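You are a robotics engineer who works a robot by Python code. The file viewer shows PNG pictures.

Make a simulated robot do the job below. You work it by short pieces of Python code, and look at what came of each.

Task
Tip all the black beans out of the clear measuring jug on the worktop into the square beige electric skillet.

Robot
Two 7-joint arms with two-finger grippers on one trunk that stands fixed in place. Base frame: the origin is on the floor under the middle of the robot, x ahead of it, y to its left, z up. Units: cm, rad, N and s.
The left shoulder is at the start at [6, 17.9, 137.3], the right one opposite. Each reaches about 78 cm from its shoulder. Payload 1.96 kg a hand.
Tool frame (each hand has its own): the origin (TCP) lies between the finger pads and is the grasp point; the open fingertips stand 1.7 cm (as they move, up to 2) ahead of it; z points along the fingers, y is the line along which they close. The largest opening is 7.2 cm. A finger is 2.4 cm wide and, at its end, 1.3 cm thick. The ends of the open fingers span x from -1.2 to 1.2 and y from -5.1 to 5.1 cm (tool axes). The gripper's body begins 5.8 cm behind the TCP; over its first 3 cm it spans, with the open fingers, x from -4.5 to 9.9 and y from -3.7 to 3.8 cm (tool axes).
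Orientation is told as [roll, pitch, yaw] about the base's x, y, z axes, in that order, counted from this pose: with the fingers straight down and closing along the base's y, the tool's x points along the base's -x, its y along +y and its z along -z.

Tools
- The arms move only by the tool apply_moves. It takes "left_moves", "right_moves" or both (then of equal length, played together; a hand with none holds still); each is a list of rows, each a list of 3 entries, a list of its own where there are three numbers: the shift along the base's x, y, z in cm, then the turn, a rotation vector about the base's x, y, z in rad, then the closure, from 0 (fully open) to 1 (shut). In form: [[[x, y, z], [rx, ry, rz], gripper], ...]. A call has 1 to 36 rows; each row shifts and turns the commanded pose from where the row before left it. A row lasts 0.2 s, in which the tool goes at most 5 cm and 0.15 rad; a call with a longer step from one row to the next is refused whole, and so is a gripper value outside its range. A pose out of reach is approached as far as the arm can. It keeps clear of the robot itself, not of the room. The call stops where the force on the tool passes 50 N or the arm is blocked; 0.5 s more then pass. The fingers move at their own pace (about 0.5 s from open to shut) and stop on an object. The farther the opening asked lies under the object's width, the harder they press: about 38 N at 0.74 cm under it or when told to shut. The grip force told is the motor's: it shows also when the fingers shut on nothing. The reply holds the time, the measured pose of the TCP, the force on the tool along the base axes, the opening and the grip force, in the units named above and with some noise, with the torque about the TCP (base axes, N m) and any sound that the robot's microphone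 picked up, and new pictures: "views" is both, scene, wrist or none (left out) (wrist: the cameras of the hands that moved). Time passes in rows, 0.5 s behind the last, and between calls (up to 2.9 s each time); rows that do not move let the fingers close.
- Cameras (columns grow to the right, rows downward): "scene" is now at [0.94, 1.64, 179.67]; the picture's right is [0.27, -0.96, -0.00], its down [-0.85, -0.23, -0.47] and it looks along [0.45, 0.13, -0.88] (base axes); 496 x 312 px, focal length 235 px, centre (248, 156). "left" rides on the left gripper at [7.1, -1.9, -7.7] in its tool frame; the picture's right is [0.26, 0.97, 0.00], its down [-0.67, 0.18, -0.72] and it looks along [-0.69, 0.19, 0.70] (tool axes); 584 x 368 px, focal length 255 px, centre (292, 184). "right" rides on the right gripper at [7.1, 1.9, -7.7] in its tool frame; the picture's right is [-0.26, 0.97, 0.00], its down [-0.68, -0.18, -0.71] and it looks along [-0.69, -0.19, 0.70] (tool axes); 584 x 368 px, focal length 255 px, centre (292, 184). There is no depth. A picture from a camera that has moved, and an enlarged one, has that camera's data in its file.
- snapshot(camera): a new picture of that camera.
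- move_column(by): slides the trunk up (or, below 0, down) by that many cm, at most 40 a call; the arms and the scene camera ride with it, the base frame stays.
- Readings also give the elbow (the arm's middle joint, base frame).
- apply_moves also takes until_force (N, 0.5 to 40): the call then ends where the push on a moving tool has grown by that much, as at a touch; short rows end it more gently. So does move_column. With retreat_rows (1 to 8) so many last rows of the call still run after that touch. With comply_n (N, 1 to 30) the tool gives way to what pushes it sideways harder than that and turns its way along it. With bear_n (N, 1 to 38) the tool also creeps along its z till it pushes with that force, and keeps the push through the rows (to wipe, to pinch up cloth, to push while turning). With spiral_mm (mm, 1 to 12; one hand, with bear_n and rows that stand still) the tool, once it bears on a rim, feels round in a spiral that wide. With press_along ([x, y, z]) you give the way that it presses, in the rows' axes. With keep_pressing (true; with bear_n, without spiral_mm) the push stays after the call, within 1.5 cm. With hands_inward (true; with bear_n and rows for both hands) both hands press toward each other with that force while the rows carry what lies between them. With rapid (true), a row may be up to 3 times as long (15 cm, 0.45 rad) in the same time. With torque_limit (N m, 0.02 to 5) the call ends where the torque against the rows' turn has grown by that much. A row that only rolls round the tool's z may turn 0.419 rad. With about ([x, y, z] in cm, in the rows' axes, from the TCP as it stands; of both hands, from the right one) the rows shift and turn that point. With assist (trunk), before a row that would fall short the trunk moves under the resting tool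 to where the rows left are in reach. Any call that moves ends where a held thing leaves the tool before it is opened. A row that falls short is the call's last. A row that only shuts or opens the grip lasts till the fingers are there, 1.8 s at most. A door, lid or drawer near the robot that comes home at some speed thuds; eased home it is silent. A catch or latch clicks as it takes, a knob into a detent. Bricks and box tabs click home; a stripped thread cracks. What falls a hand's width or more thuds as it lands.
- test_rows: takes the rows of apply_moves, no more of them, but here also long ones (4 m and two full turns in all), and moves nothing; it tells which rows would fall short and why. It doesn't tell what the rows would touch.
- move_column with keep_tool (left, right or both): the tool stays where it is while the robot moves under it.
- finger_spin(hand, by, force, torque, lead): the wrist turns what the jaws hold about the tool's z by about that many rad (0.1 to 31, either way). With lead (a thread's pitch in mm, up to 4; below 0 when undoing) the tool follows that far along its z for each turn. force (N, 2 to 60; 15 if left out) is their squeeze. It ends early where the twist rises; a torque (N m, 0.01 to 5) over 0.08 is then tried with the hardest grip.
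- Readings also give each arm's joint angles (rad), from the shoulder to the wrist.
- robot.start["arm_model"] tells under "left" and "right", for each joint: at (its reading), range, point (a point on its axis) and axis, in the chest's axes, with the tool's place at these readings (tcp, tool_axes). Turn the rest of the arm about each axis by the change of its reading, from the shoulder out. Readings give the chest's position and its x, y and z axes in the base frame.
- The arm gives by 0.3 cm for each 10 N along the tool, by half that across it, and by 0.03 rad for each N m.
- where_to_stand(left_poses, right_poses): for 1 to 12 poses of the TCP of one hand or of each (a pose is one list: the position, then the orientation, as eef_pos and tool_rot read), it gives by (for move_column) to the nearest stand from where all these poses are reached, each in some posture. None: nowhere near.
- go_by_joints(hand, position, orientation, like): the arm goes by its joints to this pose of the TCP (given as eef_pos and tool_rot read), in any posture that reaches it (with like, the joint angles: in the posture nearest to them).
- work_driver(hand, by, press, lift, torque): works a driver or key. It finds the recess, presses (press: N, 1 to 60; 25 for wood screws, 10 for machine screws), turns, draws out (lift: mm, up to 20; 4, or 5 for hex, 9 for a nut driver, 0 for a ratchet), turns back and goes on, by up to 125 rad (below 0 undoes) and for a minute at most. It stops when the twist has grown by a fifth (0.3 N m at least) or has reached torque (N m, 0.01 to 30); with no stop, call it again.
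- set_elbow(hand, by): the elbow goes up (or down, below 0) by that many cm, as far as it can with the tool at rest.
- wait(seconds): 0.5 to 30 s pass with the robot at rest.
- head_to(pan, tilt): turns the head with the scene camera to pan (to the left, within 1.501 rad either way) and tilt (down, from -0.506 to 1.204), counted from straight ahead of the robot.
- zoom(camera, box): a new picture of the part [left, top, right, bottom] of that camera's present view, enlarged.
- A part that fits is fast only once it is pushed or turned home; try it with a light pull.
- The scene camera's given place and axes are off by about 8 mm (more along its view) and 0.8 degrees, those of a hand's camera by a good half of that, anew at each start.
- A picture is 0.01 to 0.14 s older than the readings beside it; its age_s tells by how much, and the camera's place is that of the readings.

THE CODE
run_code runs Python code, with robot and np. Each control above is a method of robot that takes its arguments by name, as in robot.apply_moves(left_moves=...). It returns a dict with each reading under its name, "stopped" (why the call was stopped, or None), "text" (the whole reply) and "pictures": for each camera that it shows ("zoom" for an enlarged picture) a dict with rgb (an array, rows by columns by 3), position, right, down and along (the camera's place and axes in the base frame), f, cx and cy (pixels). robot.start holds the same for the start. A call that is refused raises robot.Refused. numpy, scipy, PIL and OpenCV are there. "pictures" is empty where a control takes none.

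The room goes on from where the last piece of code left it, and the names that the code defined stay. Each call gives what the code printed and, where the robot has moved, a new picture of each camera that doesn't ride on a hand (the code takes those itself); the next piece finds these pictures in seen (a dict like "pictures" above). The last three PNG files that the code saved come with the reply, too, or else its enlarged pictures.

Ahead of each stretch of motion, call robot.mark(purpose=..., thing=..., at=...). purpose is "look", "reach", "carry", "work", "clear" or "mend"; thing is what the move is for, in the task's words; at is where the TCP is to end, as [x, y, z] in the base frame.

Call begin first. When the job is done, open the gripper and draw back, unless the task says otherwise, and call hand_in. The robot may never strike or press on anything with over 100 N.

Request:
begin()

```text
The code runs in /workdir/runs/start0.
clock: 0.0
left_eef_pos: [39.75, 6.45, 129.49]
left_tool_rot: [0.001, 0.001, -0.001]
left_wrist_force: [0.2, 0.0, 0.1]
left_ft_torque: [0.0, -0.02, -0.02]
left_width: 7.19
left_grip_force: 0.2
left_joint angles: [-0.286, 0.161, 0.042, 2.021, -0.009, 0.96, 0.332]
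left_elbow: [13.26, 15.33, 163.52]
right_eef_pos: [34.64, -52.66, 148.31]
right_tool_rot: [0.0, -0.001, 0.001]
right_wrist_force: [-0.6, 0.4, -0.4]
right_ft_torque: [0.02, -0.02, -0.03]
right_width: 7.21
right_grip_force: 0.1
right_joint angles: [0.204, 0.703, -1.326, 1.061, -2.44, -1.806, 1.88]
right_elbow: [23.11, -24.72, 157.45]
trunk travel left (down, up): [-91.8, 7.2]
chest position: [0.32, -0.11, 137.19]
chest axes: [[1.0, 0.0, -0.0015], [0.0, 1.0, 0.0011], [0.0015, -0.0011, 1.0]]
head pan, tilt: [0.269, 1.084]
at 0 s; pictures: scene
```

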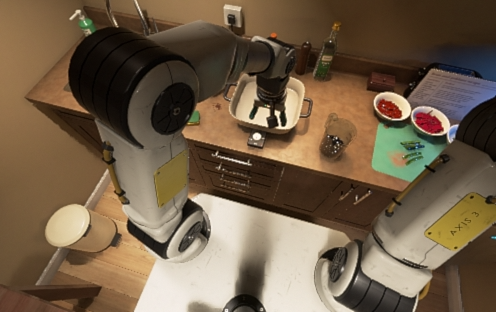

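```python
from PIL import Image
print(robot.start.keys())
print(robot.start['arm_model'])
def save(p,name,scale=1):
    im=Image.fromarray(np.asarray(p['rgb']).astype(np.uint8))
    if scale!=1: im=im.resize((im.width*scale,im.height*scale),Image.LANCZOS)
    im.save(name)
def info(p): return {k:(np.round(v,4).tolist() if k!='rgb' else np.shape(v)) for k,v in p.items()}
s=robot.snapshot(camera='scene')['pictures']['scene']
print(info(s))
z=robot.zoom(camera='scene',box=[300,100,380,175])['pictures']['zoom']; print(info(z)); save(z,'z1.png')
z2=robot.zoom(camera='scene',box=[210,60,370,180])['pictures']['zoom']; save(z2,'z2.png')
l=robot.snapshot(camera='left')['pictures']['left']; save(l,'l.png',2); print(info(l))
```

```text
dict_keys(['stopped', 'text', 'clock', 'left_eef_pos', 'left_tool_rot', 'left_wrist_force', 'left_ft_torque', 'left_width', 'left_grip_force', 'left_joint angles', 'left_elbow', 'right_eef_pos', 'right_tool_rot', 'right_wrist_force', 'right_ft_torque', 'right_width', 'right_grip_force', 'right_joint angles', 'right_elbow', 'trunk travel left (down, up)', 'chest position', 'chest axes', 'head pan, tilt', 'pictures', 'arm_model'])
{'left': {'at': [-0.28536, 0.1597, 0.04189, 2.02074, -0.0082, 0.95958, 0.33144], 'range': [[-2.25147, 2.25147], [-0.31416, 2.70526], [-2.56563, 2.56563], [0.03491, 2.56563], [-2.86234, 2.86234], [-2.00713, 0.95993], [-3.00197, 3.00197]], 'point': [[5.81, 17.99, -9.97], [5.79, 18.01, 0.03], [7.02, 17.65, 8.03], [13.1, 15.73, 26.14], [22.75, 12.43, 23.26], [39.28, 6.74, 11.1], [39.3, 6.73, 4.1]], 'axis': [[-0.0015, 0.0011, 1.0], [0.2816, 0.9595, -0.0006], [-0.1511, 0.0437, -0.9876], [0.321, 0.947, -0.0072], [-0.7762, 0.2675, 0.571], [0.3254, 0.9456, -0.0005], [-0.0033, 0.0017, 1.0]], 'slides': [False, False, False, False, False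, False, False], 'tcp': [39.34, 6.71, -7.7], 'tool_axes': [[-1.0, 0.0, -0.0033], [0.0, 1.0, -0.0017], [0.0033, -0.0017, -1.0]]}, 'right': {'at': [0.20385, 0.70337, -1.32593, 1.06151, -2.43945, -1.80694, 1.87902], 'range': [[-2.25147, 2.25147], [-0.31416, 2.70526], [-2.56563, 2.56563], [0.03491, 2.56563], [-2.86234, 2.86234], [-2.00713, 0.95993], [-3.00197, 3.00197]], 'point': [[5.81, -17.72, -9.93], [5.79, -17.7, 0.07], [10.91, -18.76, 6.25], [22.8, -24.63, 20.15], [27.69, -32.63, 25.08], [33.98, -52.34, 30.12], [33.99, -52.35, 23.12]], 'axis': [[0.0015, -0.0011, -1.0], [0.2024, 0.9793, -0.0008], [0.6322, -0.1301, 0.7638], [0.7747, 0.0869, -0.6264], [0.2951, -0.9257, 0.2365], [-0.9527, -0.3041, -0.0015], [0.0022, -0.002, -1.0]], 'slides': [False, False, False, False, False, False, False], 'tcp': [34.02, -52.38, 11.32], 'tool_axes': [[-1.0, -0.0008, -0.0022], [-0.0008, 1.0, -0.002], [0.0022, -0.002, -1.0]]}}
{'position': [0.94, 1.64, 179.67], 'right': [0.2657, -0.9641, -0.0015], 'down': [-0.8525, -0.2342, -0.4674], 'along': [0.4502, 0.1254, -0.8841], 'f': 234.9, 'cx': 248.0, 'cy': 156.0, 'age_s': 0.037, 'rgb': (312, 496, 3)}
{'position': [0.94, 1.64, 179.67], 'right': [0.2657, -0.9641, -0.0015], 'down': [-0.8525, -0.2342, -0.4674], 'along': [0.4502, 0.1254, -0.8841], 'f': 977.2, 'cx': -134.7, 'cy': 233.0, 'age_s': 0.037, 'rgb': (312, 496, 3)}
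{'position': [32.78, 4.51, 137.0], 'right': [-0.2626, 0.9649, 0.0002], 'down': [0.6736, 0.1831, 0.716], 'along': [0.6909, 0.1882, -0.6981], 'f': 255.3, 'cx': 292.0, 'cy': 184.0, 'age_s': 0.039, 'rgb': (368, 584, 3)}
at 0 s; pictures: z1.png, z2.png, l.png
```

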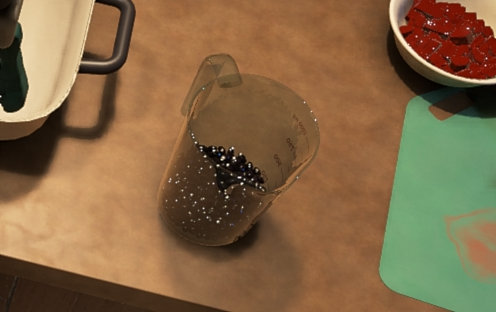

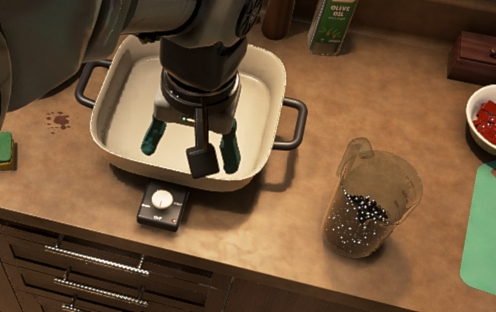

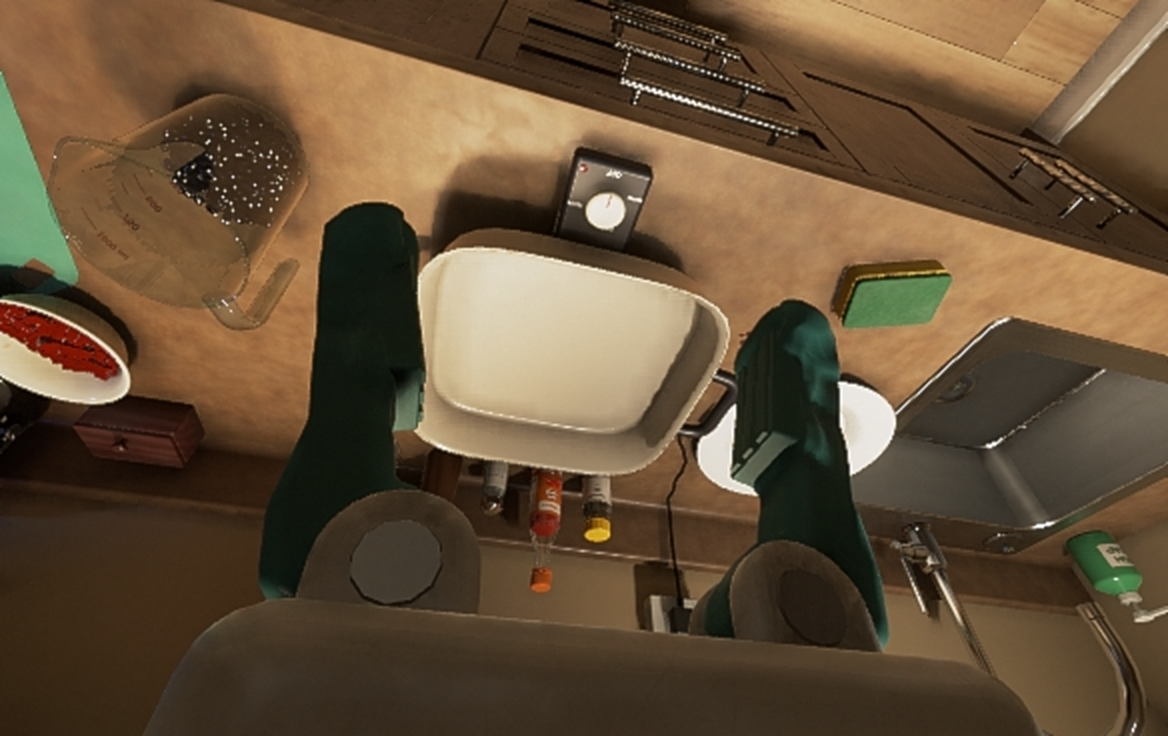

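```python
r=robot.snapshot(camera='right')['pictures']['right']; save(r,'r.png',2); print(info(r))
zl=robot.zoom(camera='left',box=[10,35,170,175])['pictures']['zoom']; save(zl,'zl.png',2); print(info(zl))
zs=robot.zoom(camera='scene',box=[310,108,370,163])['pictures']['zoom']; save(zs,'zs.png',2); print(info(zs))
```

```text
{'position': [27.4, -50.86, 156.1], 'right': [0.2615, 0.9652, 0.0013], 'down': [0.6748, -0.1839, 0.7147], 'along': [0.69, -0.186, -0.6995], 'f': 255.3, 'cx': 292.0, 'cy': 184.0, 'age_s': 0.025, 'rgb': (368, 584, 3)}
{'position': [32.78, 4.51, 137.0], 'right': [-0.2626, 0.9649, 0.0002], 'down': [0.6736, 0.1831, 0.716], 'along': [0.6909, 0.1882, -0.6981], 'f': 671.1, 'cx': 767.5, 'cy': 391.7, 'age_s': 0.039, 'rgb': (368, 584, 3)}
{'position': [0.94, 1.64, 179.67], 'right': [0.2657, -0.9641, -0.0015], 'down': [-0.8525, -0.2342, -0.4674], 'along': [0.4502, 0.1254, -0.8841], 'f': 1332.6, 'cx': -273.9, 'cy': 272.3, 'age_s': 0.037, 'rgb': (312, 496, 3)}
at 0 s; pictures: r.png, zl.png, zs.png
```

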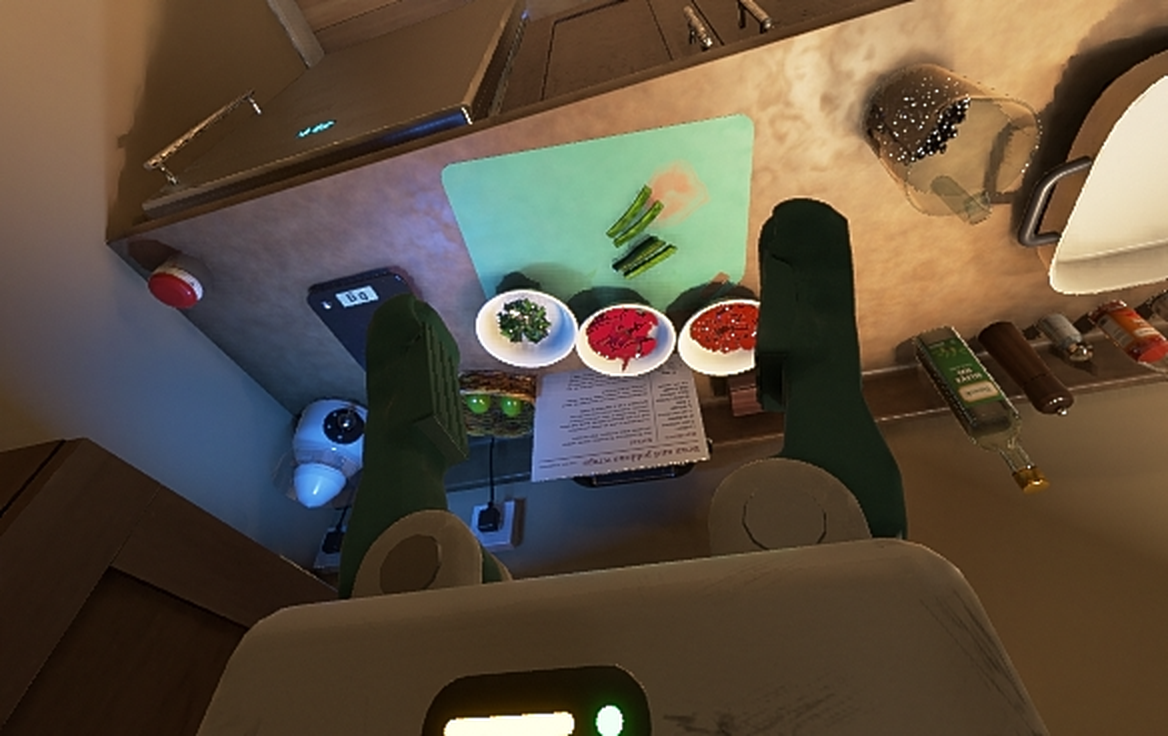

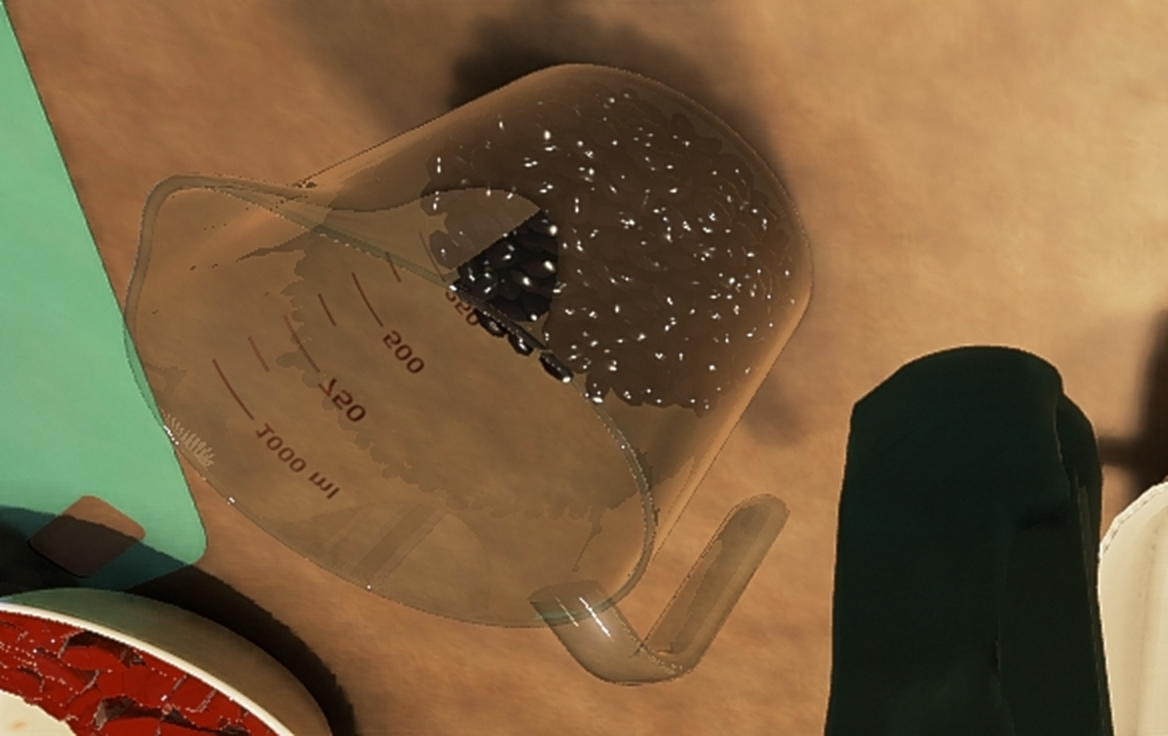

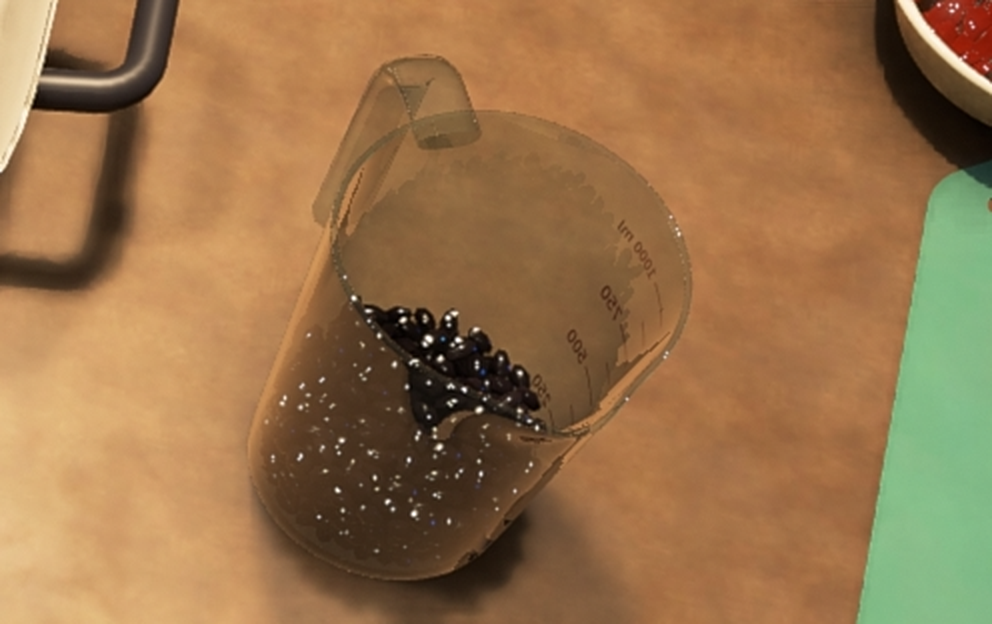

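```python
zr=robot.zoom(camera='right',box=[425,20,535,120])['pictures']['zoom']; save(zr,'zr.png',2); print(info(zr))
zl2=robot.zoom(camera='left',box=[180,60,400,260])['pictures']['zoom']; save(zl2,'zl2.png',2); print(info(zl2))
zs2=robot.zoom(camera='scene',box=[215,65,320,155])['pictures']['zoom']; save(zs2,'zs2.png',2); print(info(zs2))
```

```text
{'position': [27.4, -50.86, 156.1], 'right': [0.2615, 0.9652, 0.0013], 'down': [0.6748, -0.1839, 0.7147], 'along': [0.69, -0.186, -0.6995], 'f': 939.5, 'cx': -399.8, 'cy': 603.5, 'age_s': 0.025, 'rgb': (368, 584, 3)}
{'position': [32.78, 4.51, 137.0], 'right': [-0.2626, 0.9649, 0.0002], 'down': [0.6736, 0.1831, 0.716], 'along': [0.6909, 0.1882, -0.6981], 'f': 469.7, 'cx': 295.7, 'cy': 228.2, 'age_s': 0.039, 'rgb': (368, 584, 3)}
{'position': [0.94, 1.64, 179.67], 'right': [0.2657, -0.9641, -0.0015], 'down': [-0.8525, -0.2342, -0.4674], 'along': [0.4502, 0.1254, -0.8841], 'f': 814.4, 'cx': 180.4, 'cy': 315.5, 'age_s': 0.037, 'rgb': (312, 496, 3)}
at 0 s; pictures: zr.png, zl2.png, zs2.png
```

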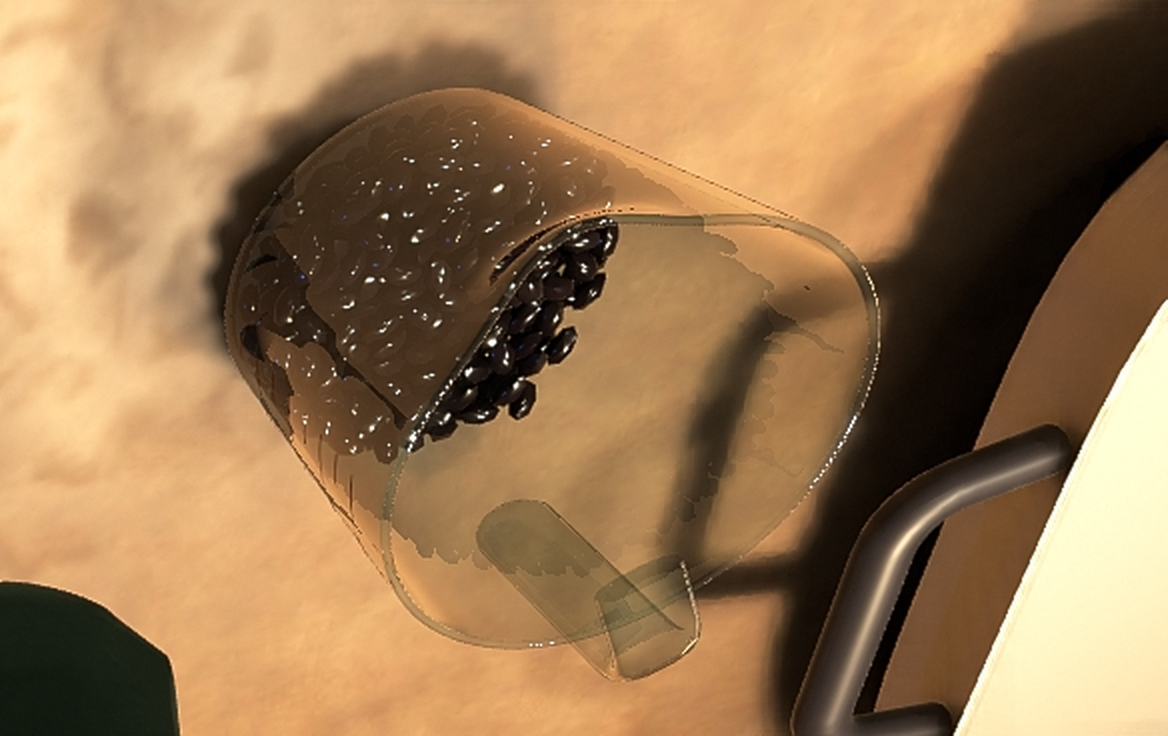

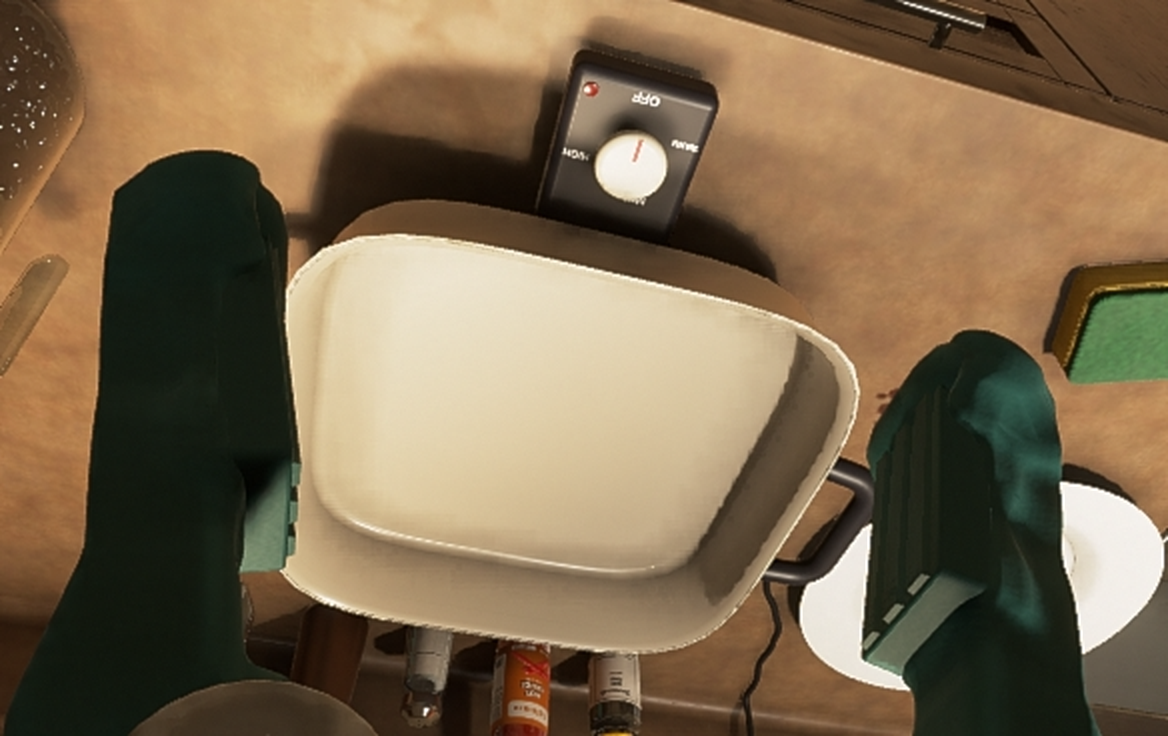

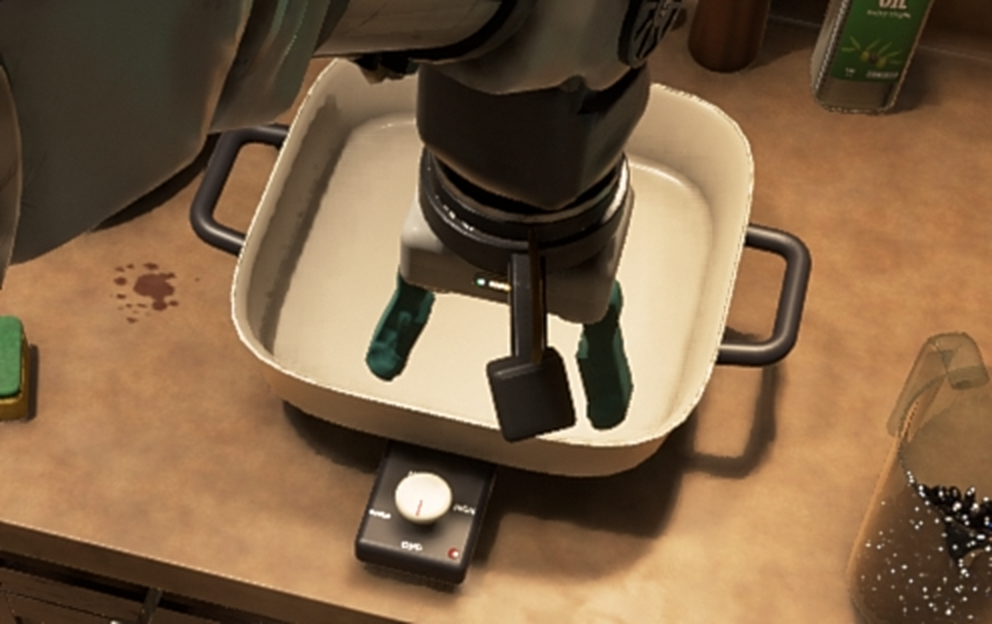

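```python
def ray(p,u,v,sc=1):
    u/=sc; v/=sc
    d=np.array(p['along'])+np.array(p['right'])*(u-p['cx'])/p['f']+np.array(p['down'])*(v-p['cy'])/p['f']
    return np.array(p['position'],float), d/np.linalg.norm(d)
def tri(*rs):
    A=np.zeros((3,3));b=np.zeros(3)
    for o,d in rs:
        M=np.eye(3)-np.outer(d,d);A+=M;b+=M@o
    x=np.linalg.solve(A,b)
    return np.round(x,2),[round(float(np.linalg.norm(np.cross(x-o,d))),2) for o,d in rs]
def onz(r,z):
    o,d=r; return np.round(o+d*(z-o[2])/d[2],2)
def proj(p,X,sc=1):
    X=np.atleast_2d(X)-np.array(p['position'])
    zz=X@np.array(p['along'])
    return np.c_[p['cx']+p['f']*(X@np.array(p['right']))/zz,p['cy']+p['f']*(X@np.array(p['down']))/zz]*sc
print('knob',tri(ray(zl2,631,165,2),ray(zs2,423,496,2)))
print('light',tri(ray(zl2,591,89,2),ray(zs2,453,552,2)))
print('hbot',tri(ray(zl,765,510,2),ray(zr,510,530,2),ray(zs,335,210,2)))
print('htop',tri(ray(zl,660,665,2),ray(zr,655,660,2),ray(zs,415,68,2)))
print('hroot',tri(ray(zl,565,595,2),ray(zr,642,580,2),ray(zs,448,138,2)))
print('spout',tri(ray(zl,165,183,2),ray(zr,565,228,2),ray(zs,570,437,2)))
print('board corner',tri(ray(r,750,118,2),ray(z,383,281,1)))
print('board corner2',tri(ray(zl,205,555,2),ray(zs,938,182,2)))
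print('skillet handle root near',tri(ray(zr,1065,447,2),ray(zs2,720,353,2)))
print('skillet handle root far',tri(ray(zr,950,725,2),ray(zs2,748,235,2)))
print('skillet Lhandle root near',tri(ray(zl2,832,470,2),ray(zs2,241,243,2)))
print('skillet Lhandle root far',tri(ray(zl2,768,570,2),ray(zs2,286,135,2)))
```

```text
knob (array([54.97, 12.62, 93.63]), [0.01, 0.01])
light (array([52.46,  9.93, 92.03]), [0.08, 0.08])
hbot (array([ 67.62, -15.42,  94.85]), [0.27, 0.08, 0.35])
htop (array([ 67.47, -15.44, 103.8 ]), [0.23, 0.06, 0.3])
hroot (array([ 64.05, -16.91, 104.64]), [0.42, 0.12, 0.35])
spout (array([ 52.38, -21.89, 105.68]), [0.6, 0.19, 0.59])
board corner (array([ 55.01, -37.3 ,  90.56]), [0.16, 0.16])
board corner2 (array([ 77.55, -38.79,  92.38]), [0.54, 0.54])
skillet handle root near (array([ 65.61,  -3.02, 100.24]), [0.06, 0.06])
skillet handle root far (array([ 75.03,  -3.16, 100.65]), [0.15, 0.15])
skillet Lhandle root near (array([ 65.35,  27.17, 101.4 ]), [0.17, 0.17])
skillet Lhandle root far (array([ 73.8 ,  26.77, 102.26]), [0.04, 0.04])
at 0 s; pictures: none, as the robot has not moved
```

```python
from scipy.optimize import least_squares
rim={'zl':(zl,[(130,330),(165,430),(232,500),(370,587),(470,620),(620,597),(650,520),(620,440),(565,378),(450,282)]),
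'zr':(zr,[(878,320),(850,430),(810,487),(710,580),(540,645),(430,628),(385,540),(400,470),(450,385),(800,225),(860,270)]),
'zs':(zs,[(335,230),(355,298),(415,362),(690,270),(680,230),(650,185),(580,135),(490,112),(400,130),(360,165),(668,355)])}
def f(x,keys):
    o=[]
    for k in keys:
        p,pts=rim[k]
        for u,v in pts:
            oo,d=ray(p,u,v,2); P=oo+d*(x[2]-oo[2])/d[2]
            o.append(np.hypot(P[0]-x[0],P[1]-x[1])-x[3])
    return o
for keys in (['zl','zr','zs'],['zl','zr'],['zl','zs'],['zr','zs']):
    res=least_squares(f,[59,-19,105,6],args=(keys,)); print(keys,res.x.round(2),np.std(res.fun).round(3))
for k in rim:
    res=least_squares(lambda y:f([y[0],y[1],105.3,y[2]],[k]),[59,-19,6]); print(k,res.x.round(2),np.std(res.fun).round(3))
base={'zl':(zl,[(570,65),(640,78),(720,130),(780,195),(812,265)]),'zr':(zr,[(470,88),(400,100),(320,150),(260,220),(227,310)]),'zs':(zs,[(250,460),(275,525),(330,565),(400,579),(450,570)])}
for k,(p,pts) in base.items(): print(k,[onz(ray(p,u,v,2),90.3)[:2].tolist() for u,v in pts])
print('skillet rim')
for zz in (101.5,102.5):
  print(zz,[onz(ray(zl2,u,v,2),zz)[:2].tolist() for u,v in [(290,290),(330,250),(400,235),(600,270),(790,320),(850,365),(858,410),(800,520),(740,605),(690,642),(620,650),(450,628),(320,602)]])
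  print(zz,[onz(ray(zs2,u,v,2),zz)[:2].tolist() for u,v in [(232,300),(260,358),(400,405),(600,446),(680,425),(720,340),(753,180),(730,115),(660,85),(330,62),(280,160)]])
  print(zz,[onz(ray(r,u,v,2),zz)[:2].tolist() for u,v in [(1165,88),(1125,125),(1085,190),(1050,270),(1065,292),(1165,278)]])
```

```text
['zl', 'zr', 'zs'] [ 58.82 -19.22 105.85   5.83] 0.281
['zl', 'zr'] [ 59.   -19.35 105.9    5.86] 0.15
['zl', 'zs'] [ 57.86 -18.55 107.02   5.69] 0.24
['zr', 'zs'] [ 58.94 -19.07 105.38   5.86] 0.114
zl [ 59.74 -19.73   5.98] 0.076
zr [ 59.16 -19.     5.91] 0.035
zs [ 58.84 -19.13   5.86] 0.027
zl [[55.2, -21.55], [55.03, -19.46], [56.09, -17.21], [57.85, -15.55], [60.19, -14.76]]
zr [[54.61, -17.17], [54.4, -19.21], [55.27, -21.42], [56.99, -23.0], [59.71, -23.71]]
zs [[58.16, -14.37], [55.56, -15.65], [54.39, -17.87], [54.49, -20.48], [55.37, -22.26]]
skillet rim
101.5 [[61.0, -2.11], [58.34, -0.49], [56.76, 2.4], [56.22, 11.3], [56.57, 20.69], [58.35, 24.67], [61.0, 26.44], [69.84, 27.18], [78.67, 26.96], [83.57, 25.28], [85.77, 20.97], [86.18, 9.29], [85.45, 0.75]]
101.5 [[60.63, 26.33], [56.89, 23.4], [55.79, 14.49], [56.05, 2.62], [58.73, -1.57], [65.46, -2.79], [78.61, -2.7], [83.79, -0.37], [85.24, 4.52], [81.52, 26.09], [72.29, 26.79]]
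101.5 [[58.33, -0.11], [61.37, -2.26], [68.4, -3.3], [79.62, -3.14], [84.12, 0.07], [84.96, 11.74]]
102.5 [[60.21, -1.92], [57.62, -0.35], [56.09, 2.46], [55.56, 11.11], [55.9, 20.24], [57.63, 24.1], [60.21, 25.82], [68.8, 26.54], [77.37, 26.33], [82.14, 24.69], [84.27, 20.51], [84.68, 9.16], [83.97, 0.86]]
102.5 [[59.86, 26.02], [56.17, 23.13], [55.09, 14.33], [55.35, 2.61], [57.99, -1.53], [64.64, -2.73], [77.62, -2.64], [82.73, -0.34], [84.16, 4.48], [80.49, 25.78], [71.38, 26.47]]
102.5 [[57.77, -1.04], [60.75, -3.15], [67.65, -4.17], [78.67, -4.02], [83.08, -0.86], [83.9, 10.59]]
at 0 s; pictures: none, as the robot has not moved
```

```python
from scipy.spatial.transform import Rotation as Rot
AM=robot.start['arm_model']
R0=np.diag([-1.,1,-1])
def fk(hand,q,chest=(0.32,-0.11,137.19)):
    m=AM[hand]; Rm=np.eye(3); t=np.zeros(3); pts=[]
    for i in range(7):
        a=np.array(m['axis'][i]);a=a/np.linalg.norm(a); p=np.array(m['point'][i])
        pts.append(Rm@p+t)
        Ri=Rot.from_rotvec(a*(q[i]-m['at'][i])).as_matrix()
        t=Rm@(p-Ri@p)+t; Rm=Rm@Ri
    return Rm@np.array(m['tcp'])+t+chest, Rm@np.array(m['tool_axes']).T, np.array(pts)+chest
q0=np.array(robot.start['right_joint angles'])
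for e in (0.035,0.1,0.2,0.3,0.4,0.5,0.6,0.8,1.0):
    q=q0.copy();q[3]=e;P,R,pts=fk('right',q);print(e,np.linalg.norm(pts[5]-pts[1]).round(2))
def rpy(R): return Rot.from_matrix(R@R0.T).as_euler('xyz')
def Rof(e): return Rot.from_euler('xyz',e).as_matrix()@R0
up=np.array([0,0,1.])
def hv(az): return np.array([np.cos(np.radians(az)),np.sin(np.radians(az)),0])
def toolR(az,lean):
    h=hv(az);a=np.radians(lean)
    zt=h*np.sin(a)-up*np.cos(a); xt=h*np.cos(a)+up*np.sin(a)
    return np.c_[xt,np.cross(zt,xt),zt]
print(rpy(toolR(23,17)))
# handle widths
def lat(p,u,v,c=(67.5,-15.4)):
    o,d=ray(p,u,v,2); n=np.array([-d[1],d[0]])/np.hypot(d[0],d[1]); s=((np.array(c)-o[:2])@d[:2])/(d[:2]@d[:2])
    return round(float((o[:2]-c)@n),2), round(float(o[2]+s*d[2]),1)
print(lat(zl,700,560),lat(zl,738,592)); print(lat(zr,520,592),lat(zr,580,538)); print(lat(zs,345,135),lat(zs,395,160))
G=np.array([67.45,-15.5,102.3])
def pour_pose(wr,az,lean):
    R=toolR(az,lean); return np.array(wr)+18.8*R[:,2],R
sh=np.array([6.1,-17.8,0])
poses=[list(G)+list(rpy(toolR(23,17)))]
for d,zz,th in ((53,134,15),(56,120,80),(56,108,120),(55,108,130)):
    P,R=pour_pose(sh+hv(24)*d+up*zz,23,17+th); poses.append(list(P)+list(rpy(R)))
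print(np.round(poses,2))
print(robot.where_to_stand(right_poses=[[float(x) for x in p] for p in poses])['text'])
```

```text
0.035 58.41
0.1 58.57
0.2 58.7
0.3 58.68
0.4 58.52
0.5 58.21
0.6 57.76
0.8 56.42
1.0 54.52
[ 0.          0.29670597 -2.74016693]
(-0.68, 99.1) (0.8, 99.6)
(-1.18, 97.7) (0.95, 97.5)
(0.97, 98.7) (-1.06, 98.5)
[[ 67.45 -15.5  102.3    0.     0.3   -2.74]
 [ 63.69   7.65 118.06   0.     0.56  -2.74]
 [ 74.44  12.27 122.29  -3.14   1.45   0.4 ]
 [ 69.06   9.99 121.75   3.14   0.75   0.4 ]
 [ 65.77   8.57 123.77   3.14   0.58   0.4 ]]
by: None
at 0 s; pictures: scene
```

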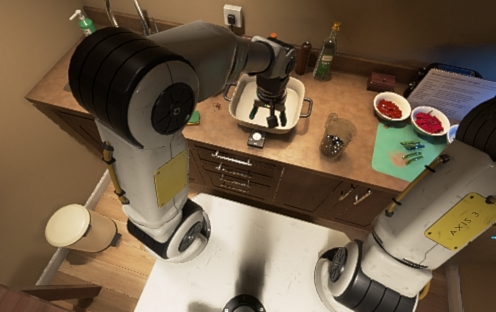

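```python
for p in poses:
    print(np.round(p,2),robot.where_to_stand(right_poses=[[float(x) for x in p]])['text'])
lo=np.array([a for a,b in AM['right']['range']]);hi=np.array([b for a,b in AM['right']['range']])
def ik(hand,P,R,qi,cz,w=0.02,marg=0.03):
    def f(q):
        p,Rr,_=fk(hand,q,np.array([0.32,-0.11,cz]))
        return np.r_[p-P,30*Rot.from_matrix(Rr@R.T).as_rotvec(),w*(q-qi)]
    res=least_squares(f,np.clip(qi,lo+marg+1e-3,hi-marg-1e-3),bounds=(lo+marg,hi-marg))
    return res.x,np.linalg.norm(res.fun[:6])
for cz in (120,112):
  q=np.array([0.3,1.5,-1.5,0.8,-1.6,-1.3,0])
  for p in poses:
    q,e=ik('right',np.array(p[:3]),Rof(p[3:]),q,cz); print(cz,q.round(2),round(e,2),fk('right',q,np.array([0.32,-0.11,cz]))[2][3].round(1))
```

```text
[ 67.45 -15.5  102.3    0.     0.3   -2.74] by: None
[ 63.69   7.65 118.06   0.     0.56  -2.74] by: 0.0
[ 74.44  12.27 122.29  -3.14   1.45   0.4 ] by: None
[ 69.06   9.99 121.75   3.14   0.75   0.4 ] by: None
[ 65.77   8.57 123.77   3.14   0.58   0.4 ] by: -30.0
120 [-0.43  1.49 -1.4   0.81 -1.54 -1.29 -0.81] 0.0 [ 32.   -9.6 121.8]
120 [-0.96  1.28 -1.58  0.97 -1.57 -1.24 -0.45] 0.0 [ 23.7   1.4 127.9]
120 [-0.73  1.91 -2.37  0.85  0.23 -0.3  -0.93] 0.0 [ 27.3  -2.1 113.4]
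120 [-0.79  1.79 -1.54  0.68  1.45 -1.04 -2.8 ] 0.0 [ 27.1  -1.5 114.2]
120 [-0.87  1.8  -1.54  0.81  1.51 -1.21 -2.76] 0.0 [ 25.8  -0.  113.9]
112 [-0.4   1.37 -1.46  0.74 -1.59 -1.43 -0.74] 0.0 [ 31.9 -10.6 117.1]
112 [-0.81  1.17 -1.61  0.67 -1.63 -1.38 -0.3 ] 0.0 [ 25.7  -2.3 122.8]
112 [-0.77  1.66 -2.15  0.78 -0.07 -0.36 -0.93] 0.0 [ 27.5  -1.1 111.5]
112 [-0.87  1.61 -1.48  0.83  1.24 -0.97 -2.69] 0.0 [ 26.2   0.5 110.7]
112 [-0.92  1.61 -1.49  0.94  1.31 -1.14 -2.68] 0.0 [ 25.1   1.6 110.7]
at 0 s; pictures: scene
```

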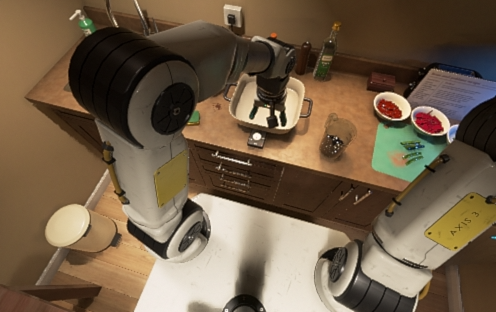

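```python
fl=lambda a:[float(x) for x in a]
for lean in (15,18,20,22,25,30,35):
    R=toolR(23,lean); w=G-18.8*R[:,2]
    print(lean,np.hypot(*(w-sh)[:2]).round(1),robot.where_to_stand(right_poses=[fl(G)+fl(rpy(R))])['text'])
# test_rows at the present trunk height, with the targets raised as if the trunk were lower
Pr=np.array(robot.start['right_eef_pos']);Rr=Rof(robot.start['right_tool_rot'])
def rows_from(P0,Ra,path,g):
    rows=[]
    for i,(P,R) in enumerate(path):
        rows.append([fl(P-P0),fl(Rot.from_matrix(R@Ra.T).as_rotvec()),float(g[i] if np.ndim(g) else g)]);P0,Ra=P,R
    return rows
dz=20
path=[]
for s_ in np.linspace(0,1,9)[1:]:
    path.append((Pr+(G+up*(dz+10)-hv(23)*3-Pr)*s_,toolR(-180+203*s_,17*s_)))
path.append((G+up*dz,toolR(23,17)))
for k in range(1,5): path.append((G+up*dz+np.array([0.5*k,0,0]),toolR(23,17)))
t=robot.test_rows(right_moves=rows_from(Pr,Rr,path,0));print(t)
```

```text
15 56.9 by: None
18 56.0 by: None
20 55.4 by: -20.0
22 54.9 by: -10.0
25 54.0 by: -20.0
30 52.7 by: -20.0
35 51.5 by: -20.0
{'stopped': None, 'text': 'every row is in reach', 'every row is in reach': '', 'pictures': {}}
at 0 s; pictures: scene
```

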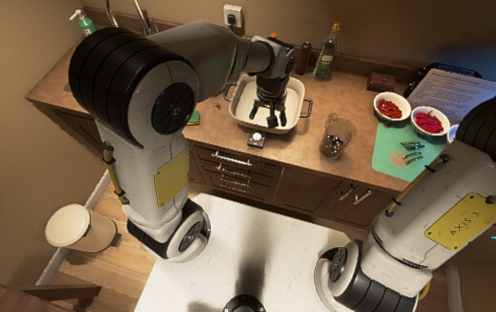

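```python
SK=np.array([70.7,12.1]);ZR=101.6
def jugR(az,th):
    h=hv(az);t=np.cross(up,h);return Rot.from_rotvec(-t*np.radians(th)).as_matrix()@np.c_[h,t,up]
LEAN=17;TCPJ=np.array([9.15,0,-3.4]);LIP=np.array([-7.2,0,0])
def by_lip(lip,az,th):
    J=jugR(az,th);return np.array(lip)+J@(TCPJ-LIP),toolR(az,LEAN+th)
def by_wrist(d,azw,zz,az,th):
    R=toolR(az,LEAN+th);return sh+hv(azw)*d+up*zz+18.8*R[:,2],R
aa=np.linspace(0,2*np.pi,48,endpoint=False)
JP=np.vstack([np.c_[(5.87-1.0*k)*np.cos(aa),(5.87-1.0*k)*np.sin(aa),np.full(48,-15.5*k)] for k in np.linspace(0,1,16)]+[[LIP],[[9.2,0,-12]]]+[np.c_[rr*np.cos(aa),rr*np.sin(aa),np.full(48,-15.5)] for rr in (0,1.5,3)])
ab=np.linspace(0,2*np.pi,400);n_=5.5
rad=14.9/(np.abs(np.cos(ab))**n_+np.abs(np.sin(ab))**n_)**(1/n_)
RIM=np.c_[SK[0]+rad*np.cos(ab),SK[1]+rad*np.sin(ab),np.full(400,ZR)]
OBS=np.vstack([RIM,RIM-[0,0,3],RIM-[0,0,6],[[x,-7.8,101.2] for x in np.arange(65,76,.5)],[[65,y,101.2] for y in np.arange(-7.8,-3,.5)]])
from scipy.spatial.distance import cdist
J2T=toolR(23,LEAN).T@jugR(23,0)
def jugpts(P,R,pts): return P+(np.atleast_2d(pts)-TCPJ)@(R@J2T).T
def report(P,R):
    w=P-18.8*R[:,2]; ax=np.array([P-s*R[:,2] for s in np.linspace(6,18.8,10)]+[w-hv(15)*s for s in range(1,8)])
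    return 'lip',jugpts(P,R,LIP)[0].round(1).tolist(),'wrist',w.round(1).tolist(),round(float(np.hypot(*(w-sh)[:2])),1),'jugclr',cdist(jugpts(P,R,JP),OBS).min().round(1),'axisclr',cdist(ax,OBS).min().round(1)
pour=[by_wrist(56,0.5,125,23,0),by_wrist(54,4,132,23,3),by_wrist(53,12,134,23,15),by_wrist(54,21,132,23,35),by_wrist(55,24,127,23,55),by_wrist(56,24,121,23,70)]
LP=np.array([70.5,11.5,0])
for th,zz,b in ((80,104,1.2),(90,102,0),(100,101.5,0),(110,102.7,0),(120,105.6,0),(130,108.8,0)):
    pour.append(by_lip(LP+up*zz-hv(23)*b,23,th))
for P,R in pour: print(P.round(1),*report(P,R))
Pl=np.array(robot.start['left_eef_pos']);Rl=Rof(robot.start['left_tool_rot'])
for dz in (16,20,24,28):
    path=[(Pr+(G+up*(dz+10)-hv(23)*3-Pr)*s_,toolR(-180+203*s_,17*s_)) for s_ in np.linspace(0,1,9)[1:]]+[(G+up*dz,toolR(23,17))]+[(P+up*dz,R) for P,R in pour]
    lp=[(Pl+np.array([-6,28,0])*min(1,(i+1)/8),Rl) for i in range(len(path))]
    print(dz,robot.test_rows(right_moves=rows_from(Pr,Rr,path,0),left_moves=rows_from(Pl,Rl,lp,0))['text'])
```

```text
[ 67.2 -15.2 107. ] lip [52.1, -21.6, 110.4] wrist [62.1, -17.3, 125.0] 56.0 jugclr 7.3 axisclr 14.1
[ 65.9 -11.5 114.3] lip [50.7, -18.0, 116.9] wrist [60.0, -14.0, 132.0] 54.0 jugclr 5.1 axisclr 19.3
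[ 67.1  -2.9 118.1] lip [51.8, -9.4, 117.1] wrist [57.9, -6.8, 134.0] 53.0 jugclr 1.9 axisclr 21.6
[ 70.2   7.3 120.4] lip [56.0, 1.3, 113.8] wrist [56.5, 1.6, 132.0] 54.0 jugclr 5.7 axisclr 24.0
[ 72.8  11.6 121.2] lip [61.6, 6.8, 109.7] wrist [56.3, 4.6, 127.0] 55.0 jugclr 8.4 axisclr 24.1
[ 74.5  12.3 120. ] lip [66.5, 8.9, 105.8] wrist [57.3, 5.0, 121.0] 56.0 jugclr 4.0 axisclr 19.4
[ 75.1  13.4 119.5] lip [69.4, 11.0, 104.0] wrist [57.9, 6.2, 117.2] 57.1 jugclr 2.5 axisclr 15.6
[ 73.6  12.8 118.4] lip [70.5, 11.5, 102.0] wrist [57.1, 5.8, 112.9] 56.2 jugclr 2.8 axisclr 11.3
[ 71.   11.7 118.2] lip [70.5, 11.5, 101.5] wrist [55.5, 5.2, 109.7] 54.5 jugclr 5.1 axisclr 8.1
[ 68.3  10.6 119.2] lip [70.5, 11.5, 102.7] wrist [54.5, 4.7, 107.9] 53.3 jugclr 8.7 axisclr 6.5
[ 65.7   9.5 121.5] lip [70.5, 11.5, 105.6] wrist [53.9, 4.4, 107.7] 52.7 jugclr 11.7 axisclr 6.4
[ 63.2   8.4 123.5] lip [70.5, 11.5, 108.8] wrist [53.8, 4.4, 107.7] 52.6 jugclr 13.5 axisclr 6.5
16 every row is in reach
20 every row is in reach
24 every row is in reach
28 every row is in reach
at 0 s; pictures: scene
```

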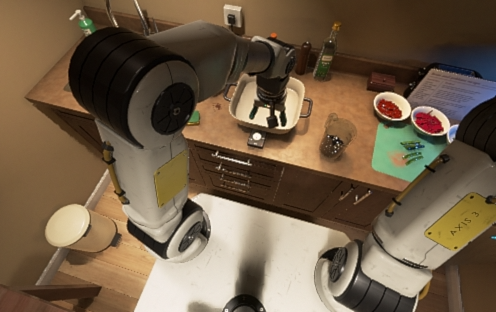

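```python
def ease(n,a=0.2):
    v=np.array([min(1,(i+0.5)/(a*n),(n-i-0.5)/(a*n)) for i in range(n)]);return np.cumsum(v)/v.sum()
def cur(res,h='right'): return np.array(res[h+'_eef_pos']),Rof(res[h+'_tool_rot'])
def mx(rows): return max(np.linalg.norm(r_[0]) for r_ in rows),max(np.linalg.norm(r_[1]) for r_ in rows)
RG=toolR(23,LEAN);PRE=G-8*RG[:,2]
robot.mark(purpose='reach',thing='clear measuring jug',at=fl(PRE))
res=robot.move_column(by=-20);print(res['text'])
Pr,Rr=cur(res);Pl,Rl=cur(res,'left')
C=PRE-9*RG[:,2]+np.array([-2,-4,0])
S=ease(30,0.17)
path=[((1-s_)**2*Pr+2*s_*(1-s_)*C+s_**2*PRE,toolR(-180+203*s_,LEAN*s_)) for s_ in S]
SL=list(ease(16,0.3))+[1]*14
lp=[(Pl+np.array([-3,27,0])*s_,Rl) for s_ in SL]
rr_=rows_from(Pr,Rr,path,0.25);ll_=rows_from(Pl,Rl,lp,0);print(mx(rr_),mx(ll_))
t=robot.test_rows(right_moves=rr_,left_moves=ll_)['text'];print(t)
if t.startswith('every'):
    res=robot.apply_moves(right_moves=rr_,left_moves=ll_,views='wrist');print(res['text'])
    CP,CR=path[-1]
    r1=res['pictures']['right'];save(r1,'r1.png',2)
```

```text
clock: 3.0
left_eef_pos: [39.73, 6.44, 109.5]
left_tool_rot: [0.003, 0.001, -0.001]
left_wrist_force: [0.5, -0.6, -0.8]
left_ft_torque: [-0.01, 0.03, 0.0]
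left_width: 7.19
left_grip_force: 0.0
left_joint angles: [-0.279, 0.161, 0.049, 2.018, -0.01, 0.963, 0.333]
left_elbow: [13.38, 15.56, 143.63]
right_eef_pos: [34.42, -52.71, 128.37]
right_tool_rot: [0.002, 0.001, 0.001]
right_wrist_force: [-0.3, -0.5, 0.5]
right_ft_torque: [0.07, -0.01, -0.01]
right_width: 7.21
right_grip_force: 0.0
right_joint angles: [0.206, 0.705, -1.326, 1.059, -2.438, -1.808, 1.88]
right_elbow: [23.32, -25.2, 137.34]
trunk travel left (down, up): [-71.8, 27.2]
chest position: [0.15, -0.11, 117.33]
chest axes: [[1.0, 0.0, -0.0015], [0.0, 1.0, 0.0011], [0.0015, -0.0011, 1.0]]
head pan, tilt: [0.269, 1.084]
(np.float64(3.0634999402086933), np.float64(0.14277588273823044)) (np.float64(2.4237462079773042), np.float64(0.0))
every row is in reach
clock: 9.9
left_eef_pos: [36.51, 33.6, 109.44]
left_tool_rot: [0.001, 0.001, -0.001]
left_wrist_force: [-0.9, 0.2, 0.1]
left_ft_torque: [-0.01, 0.01, 0.02]
left_width: 7.19
left_grip_force: 0.0
left_joint angles: [0.187, 0.12, -0.305, 2.07, 0.045, 0.955, -0.515]
left_elbow: [12.29, 20.23, 143.64]
right_eef_pos: [65.13, -16.18, 110.0]
right_tool_rot: [0.002, 0.293, -2.744]
right_wrist_force: [0.4, 0.5, 1.0]
right_ft_torque: [-0.01, 0.02, -0.01]
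right_width: 5.41
right_grip_force: 0.1
right_joint angles: [-0.309, 0.941, -0.67, 0.962, -2.417, -1.15, -0.689]
right_elbow: [28.97, -12.84, 130.93]
left joints allow a turn about the tool's z of: [2.443, -3.491]
right joints allow a turn about the tool's z of: [3.84, -2.443]
trunk travel left (down, up): [-71.8, 27.2]
chest position: [0.24, 0.01, 117.16]
chest axes: [[1.0, 0.0, -0.0019], [0.0, 1.0, -0.0005], [0.0019, 0.0005, 1.0]]
head pan, tilt: [0.269, 1.084]
at 10 s; pictures: scene, r1.png
```

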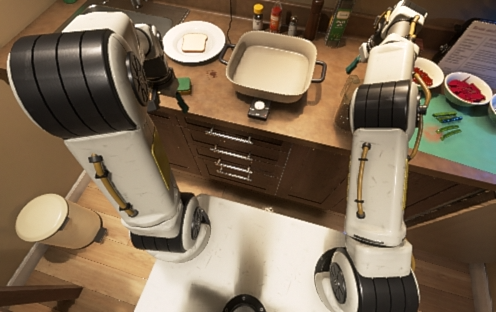

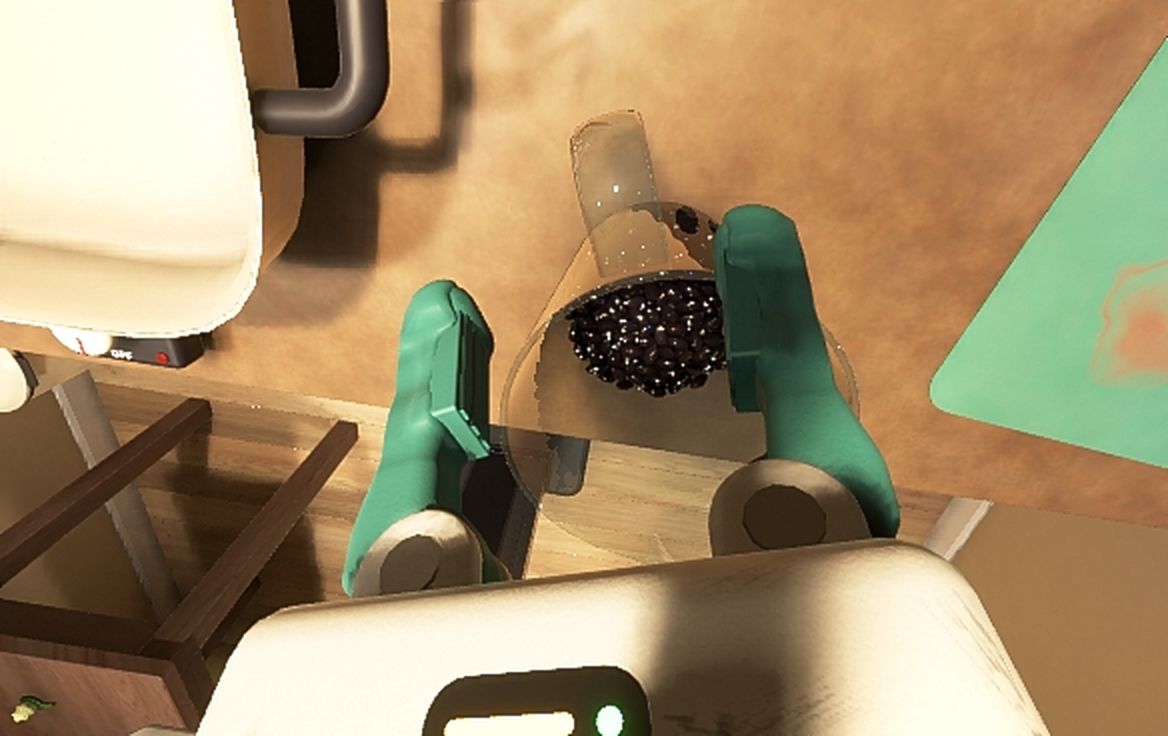

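```python
from PIL import ImageDraw
def overlay(p,sets,name,sc=2):
    im=Image.fromarray(np.asarray(p['rgb']).astype(np.uint8));im=im.resize((im.width*sc,im.height*sc),Image.LANCZOS);d=ImageDraw.Draw(im)
    for X,c in sets:
        for u,v in proj(p,X,sc): d.ellipse([u-1.5,v-1.5,u+1.5,v+1.5],fill=c)
    im.save(name)
zh=robot.zoom(camera='right',box=[230,35,440,215])['pictures']['zoom']
HB=np.array([[rr,tt,-1.1] for rr in np.arange(5.8,9.9,0.5) for tt in(-1.1,1.1)]+[[9.15,tt,zz] for zz in np.arange(-11,-1,1.) for tt in(-1.1,1.1)])
overlay(zh,[(jugpts(G,RG,JP[:48]),'red'),(jugpts(G,RG,JP[720:768]),'blue'),(jugpts(G,RG,HB),'lime')],'o1.png')
zk=robot.zoom(camera='scene',box=[205,20,345,125])['pictures']['zoom']
overlay(zk,[(RIM[::5],'red')],'o2.png')
rim['r1']=(r1,[(503,410),(520,355),(555,313),(600,288),(660,273),(700,274),(850,375),(858,410),(515,480),(545,520)])
for keys in (['r1','zr'],['r1','zs'],['r1','zl'],['r1','zr','zs','zl']):
    res_=least_squares(f,[59,-19,105,6],args=(keys,)); print(keys,res_.x.round(2),np.std(res_.fun).round(3))
res_=least_squares(lambda y:f([y[0],y[1],y[2],5.87],['r1']),[59,-19,105]);print(res_.x)
```

```text
['r1', 'zr'] [ 59.53 -19.28 105.25   5.93] 0.355
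['r1', 'zs'] [ 59.43 -19.54 104.49   6.02] 0.215
['r1', 'zl'] [ 59.79 -19.75 105.26   5.99] 0.07
['r1', 'zr', 'zs', 'zl'] [ 59.38 -19.35 105.38   5.91] 0.397
[ 59.98346861 -19.66657598 105.50188525]
at 10 s; pictures: o1.png, o2.png
```

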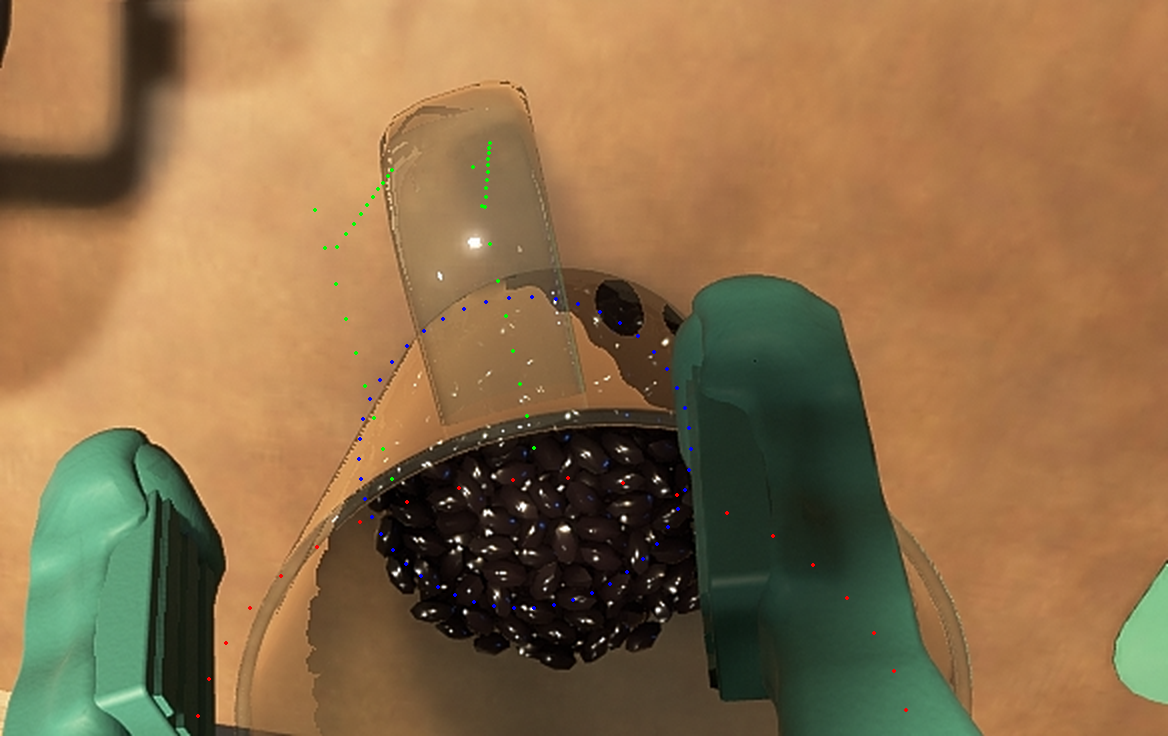

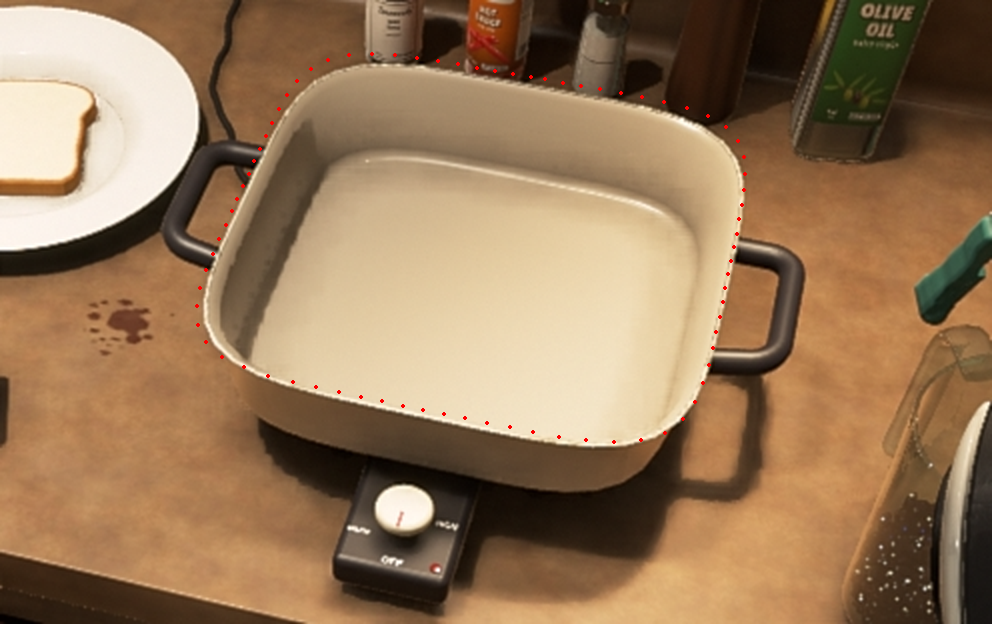

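```python
za=robot.zoom(camera='right',box=[190,130,270,240])['pictures']['zoom'];save(za,'za.png',2)
zb=robot.zoom(camera='right',box=[340,95,420,215])['pictures']['zoom'];save(zb,'zb.png',2)
for zz in (104.5,):
    print([onz(ray(zh,u,v,2),zz)[:2].tolist() for u,v in [(443,424),(585,391),(392,225),(540,170),(383,140),(523,90),(450,93)]])
```

```text
[[64.9, -16.42], [65.74, -18.38], [67.58, -15.29], [68.56, -17.13], [68.61, -15.03], [69.46, -16.73], [69.29, -15.81]]
at 10 s; pictures: za.png, zb.png
```

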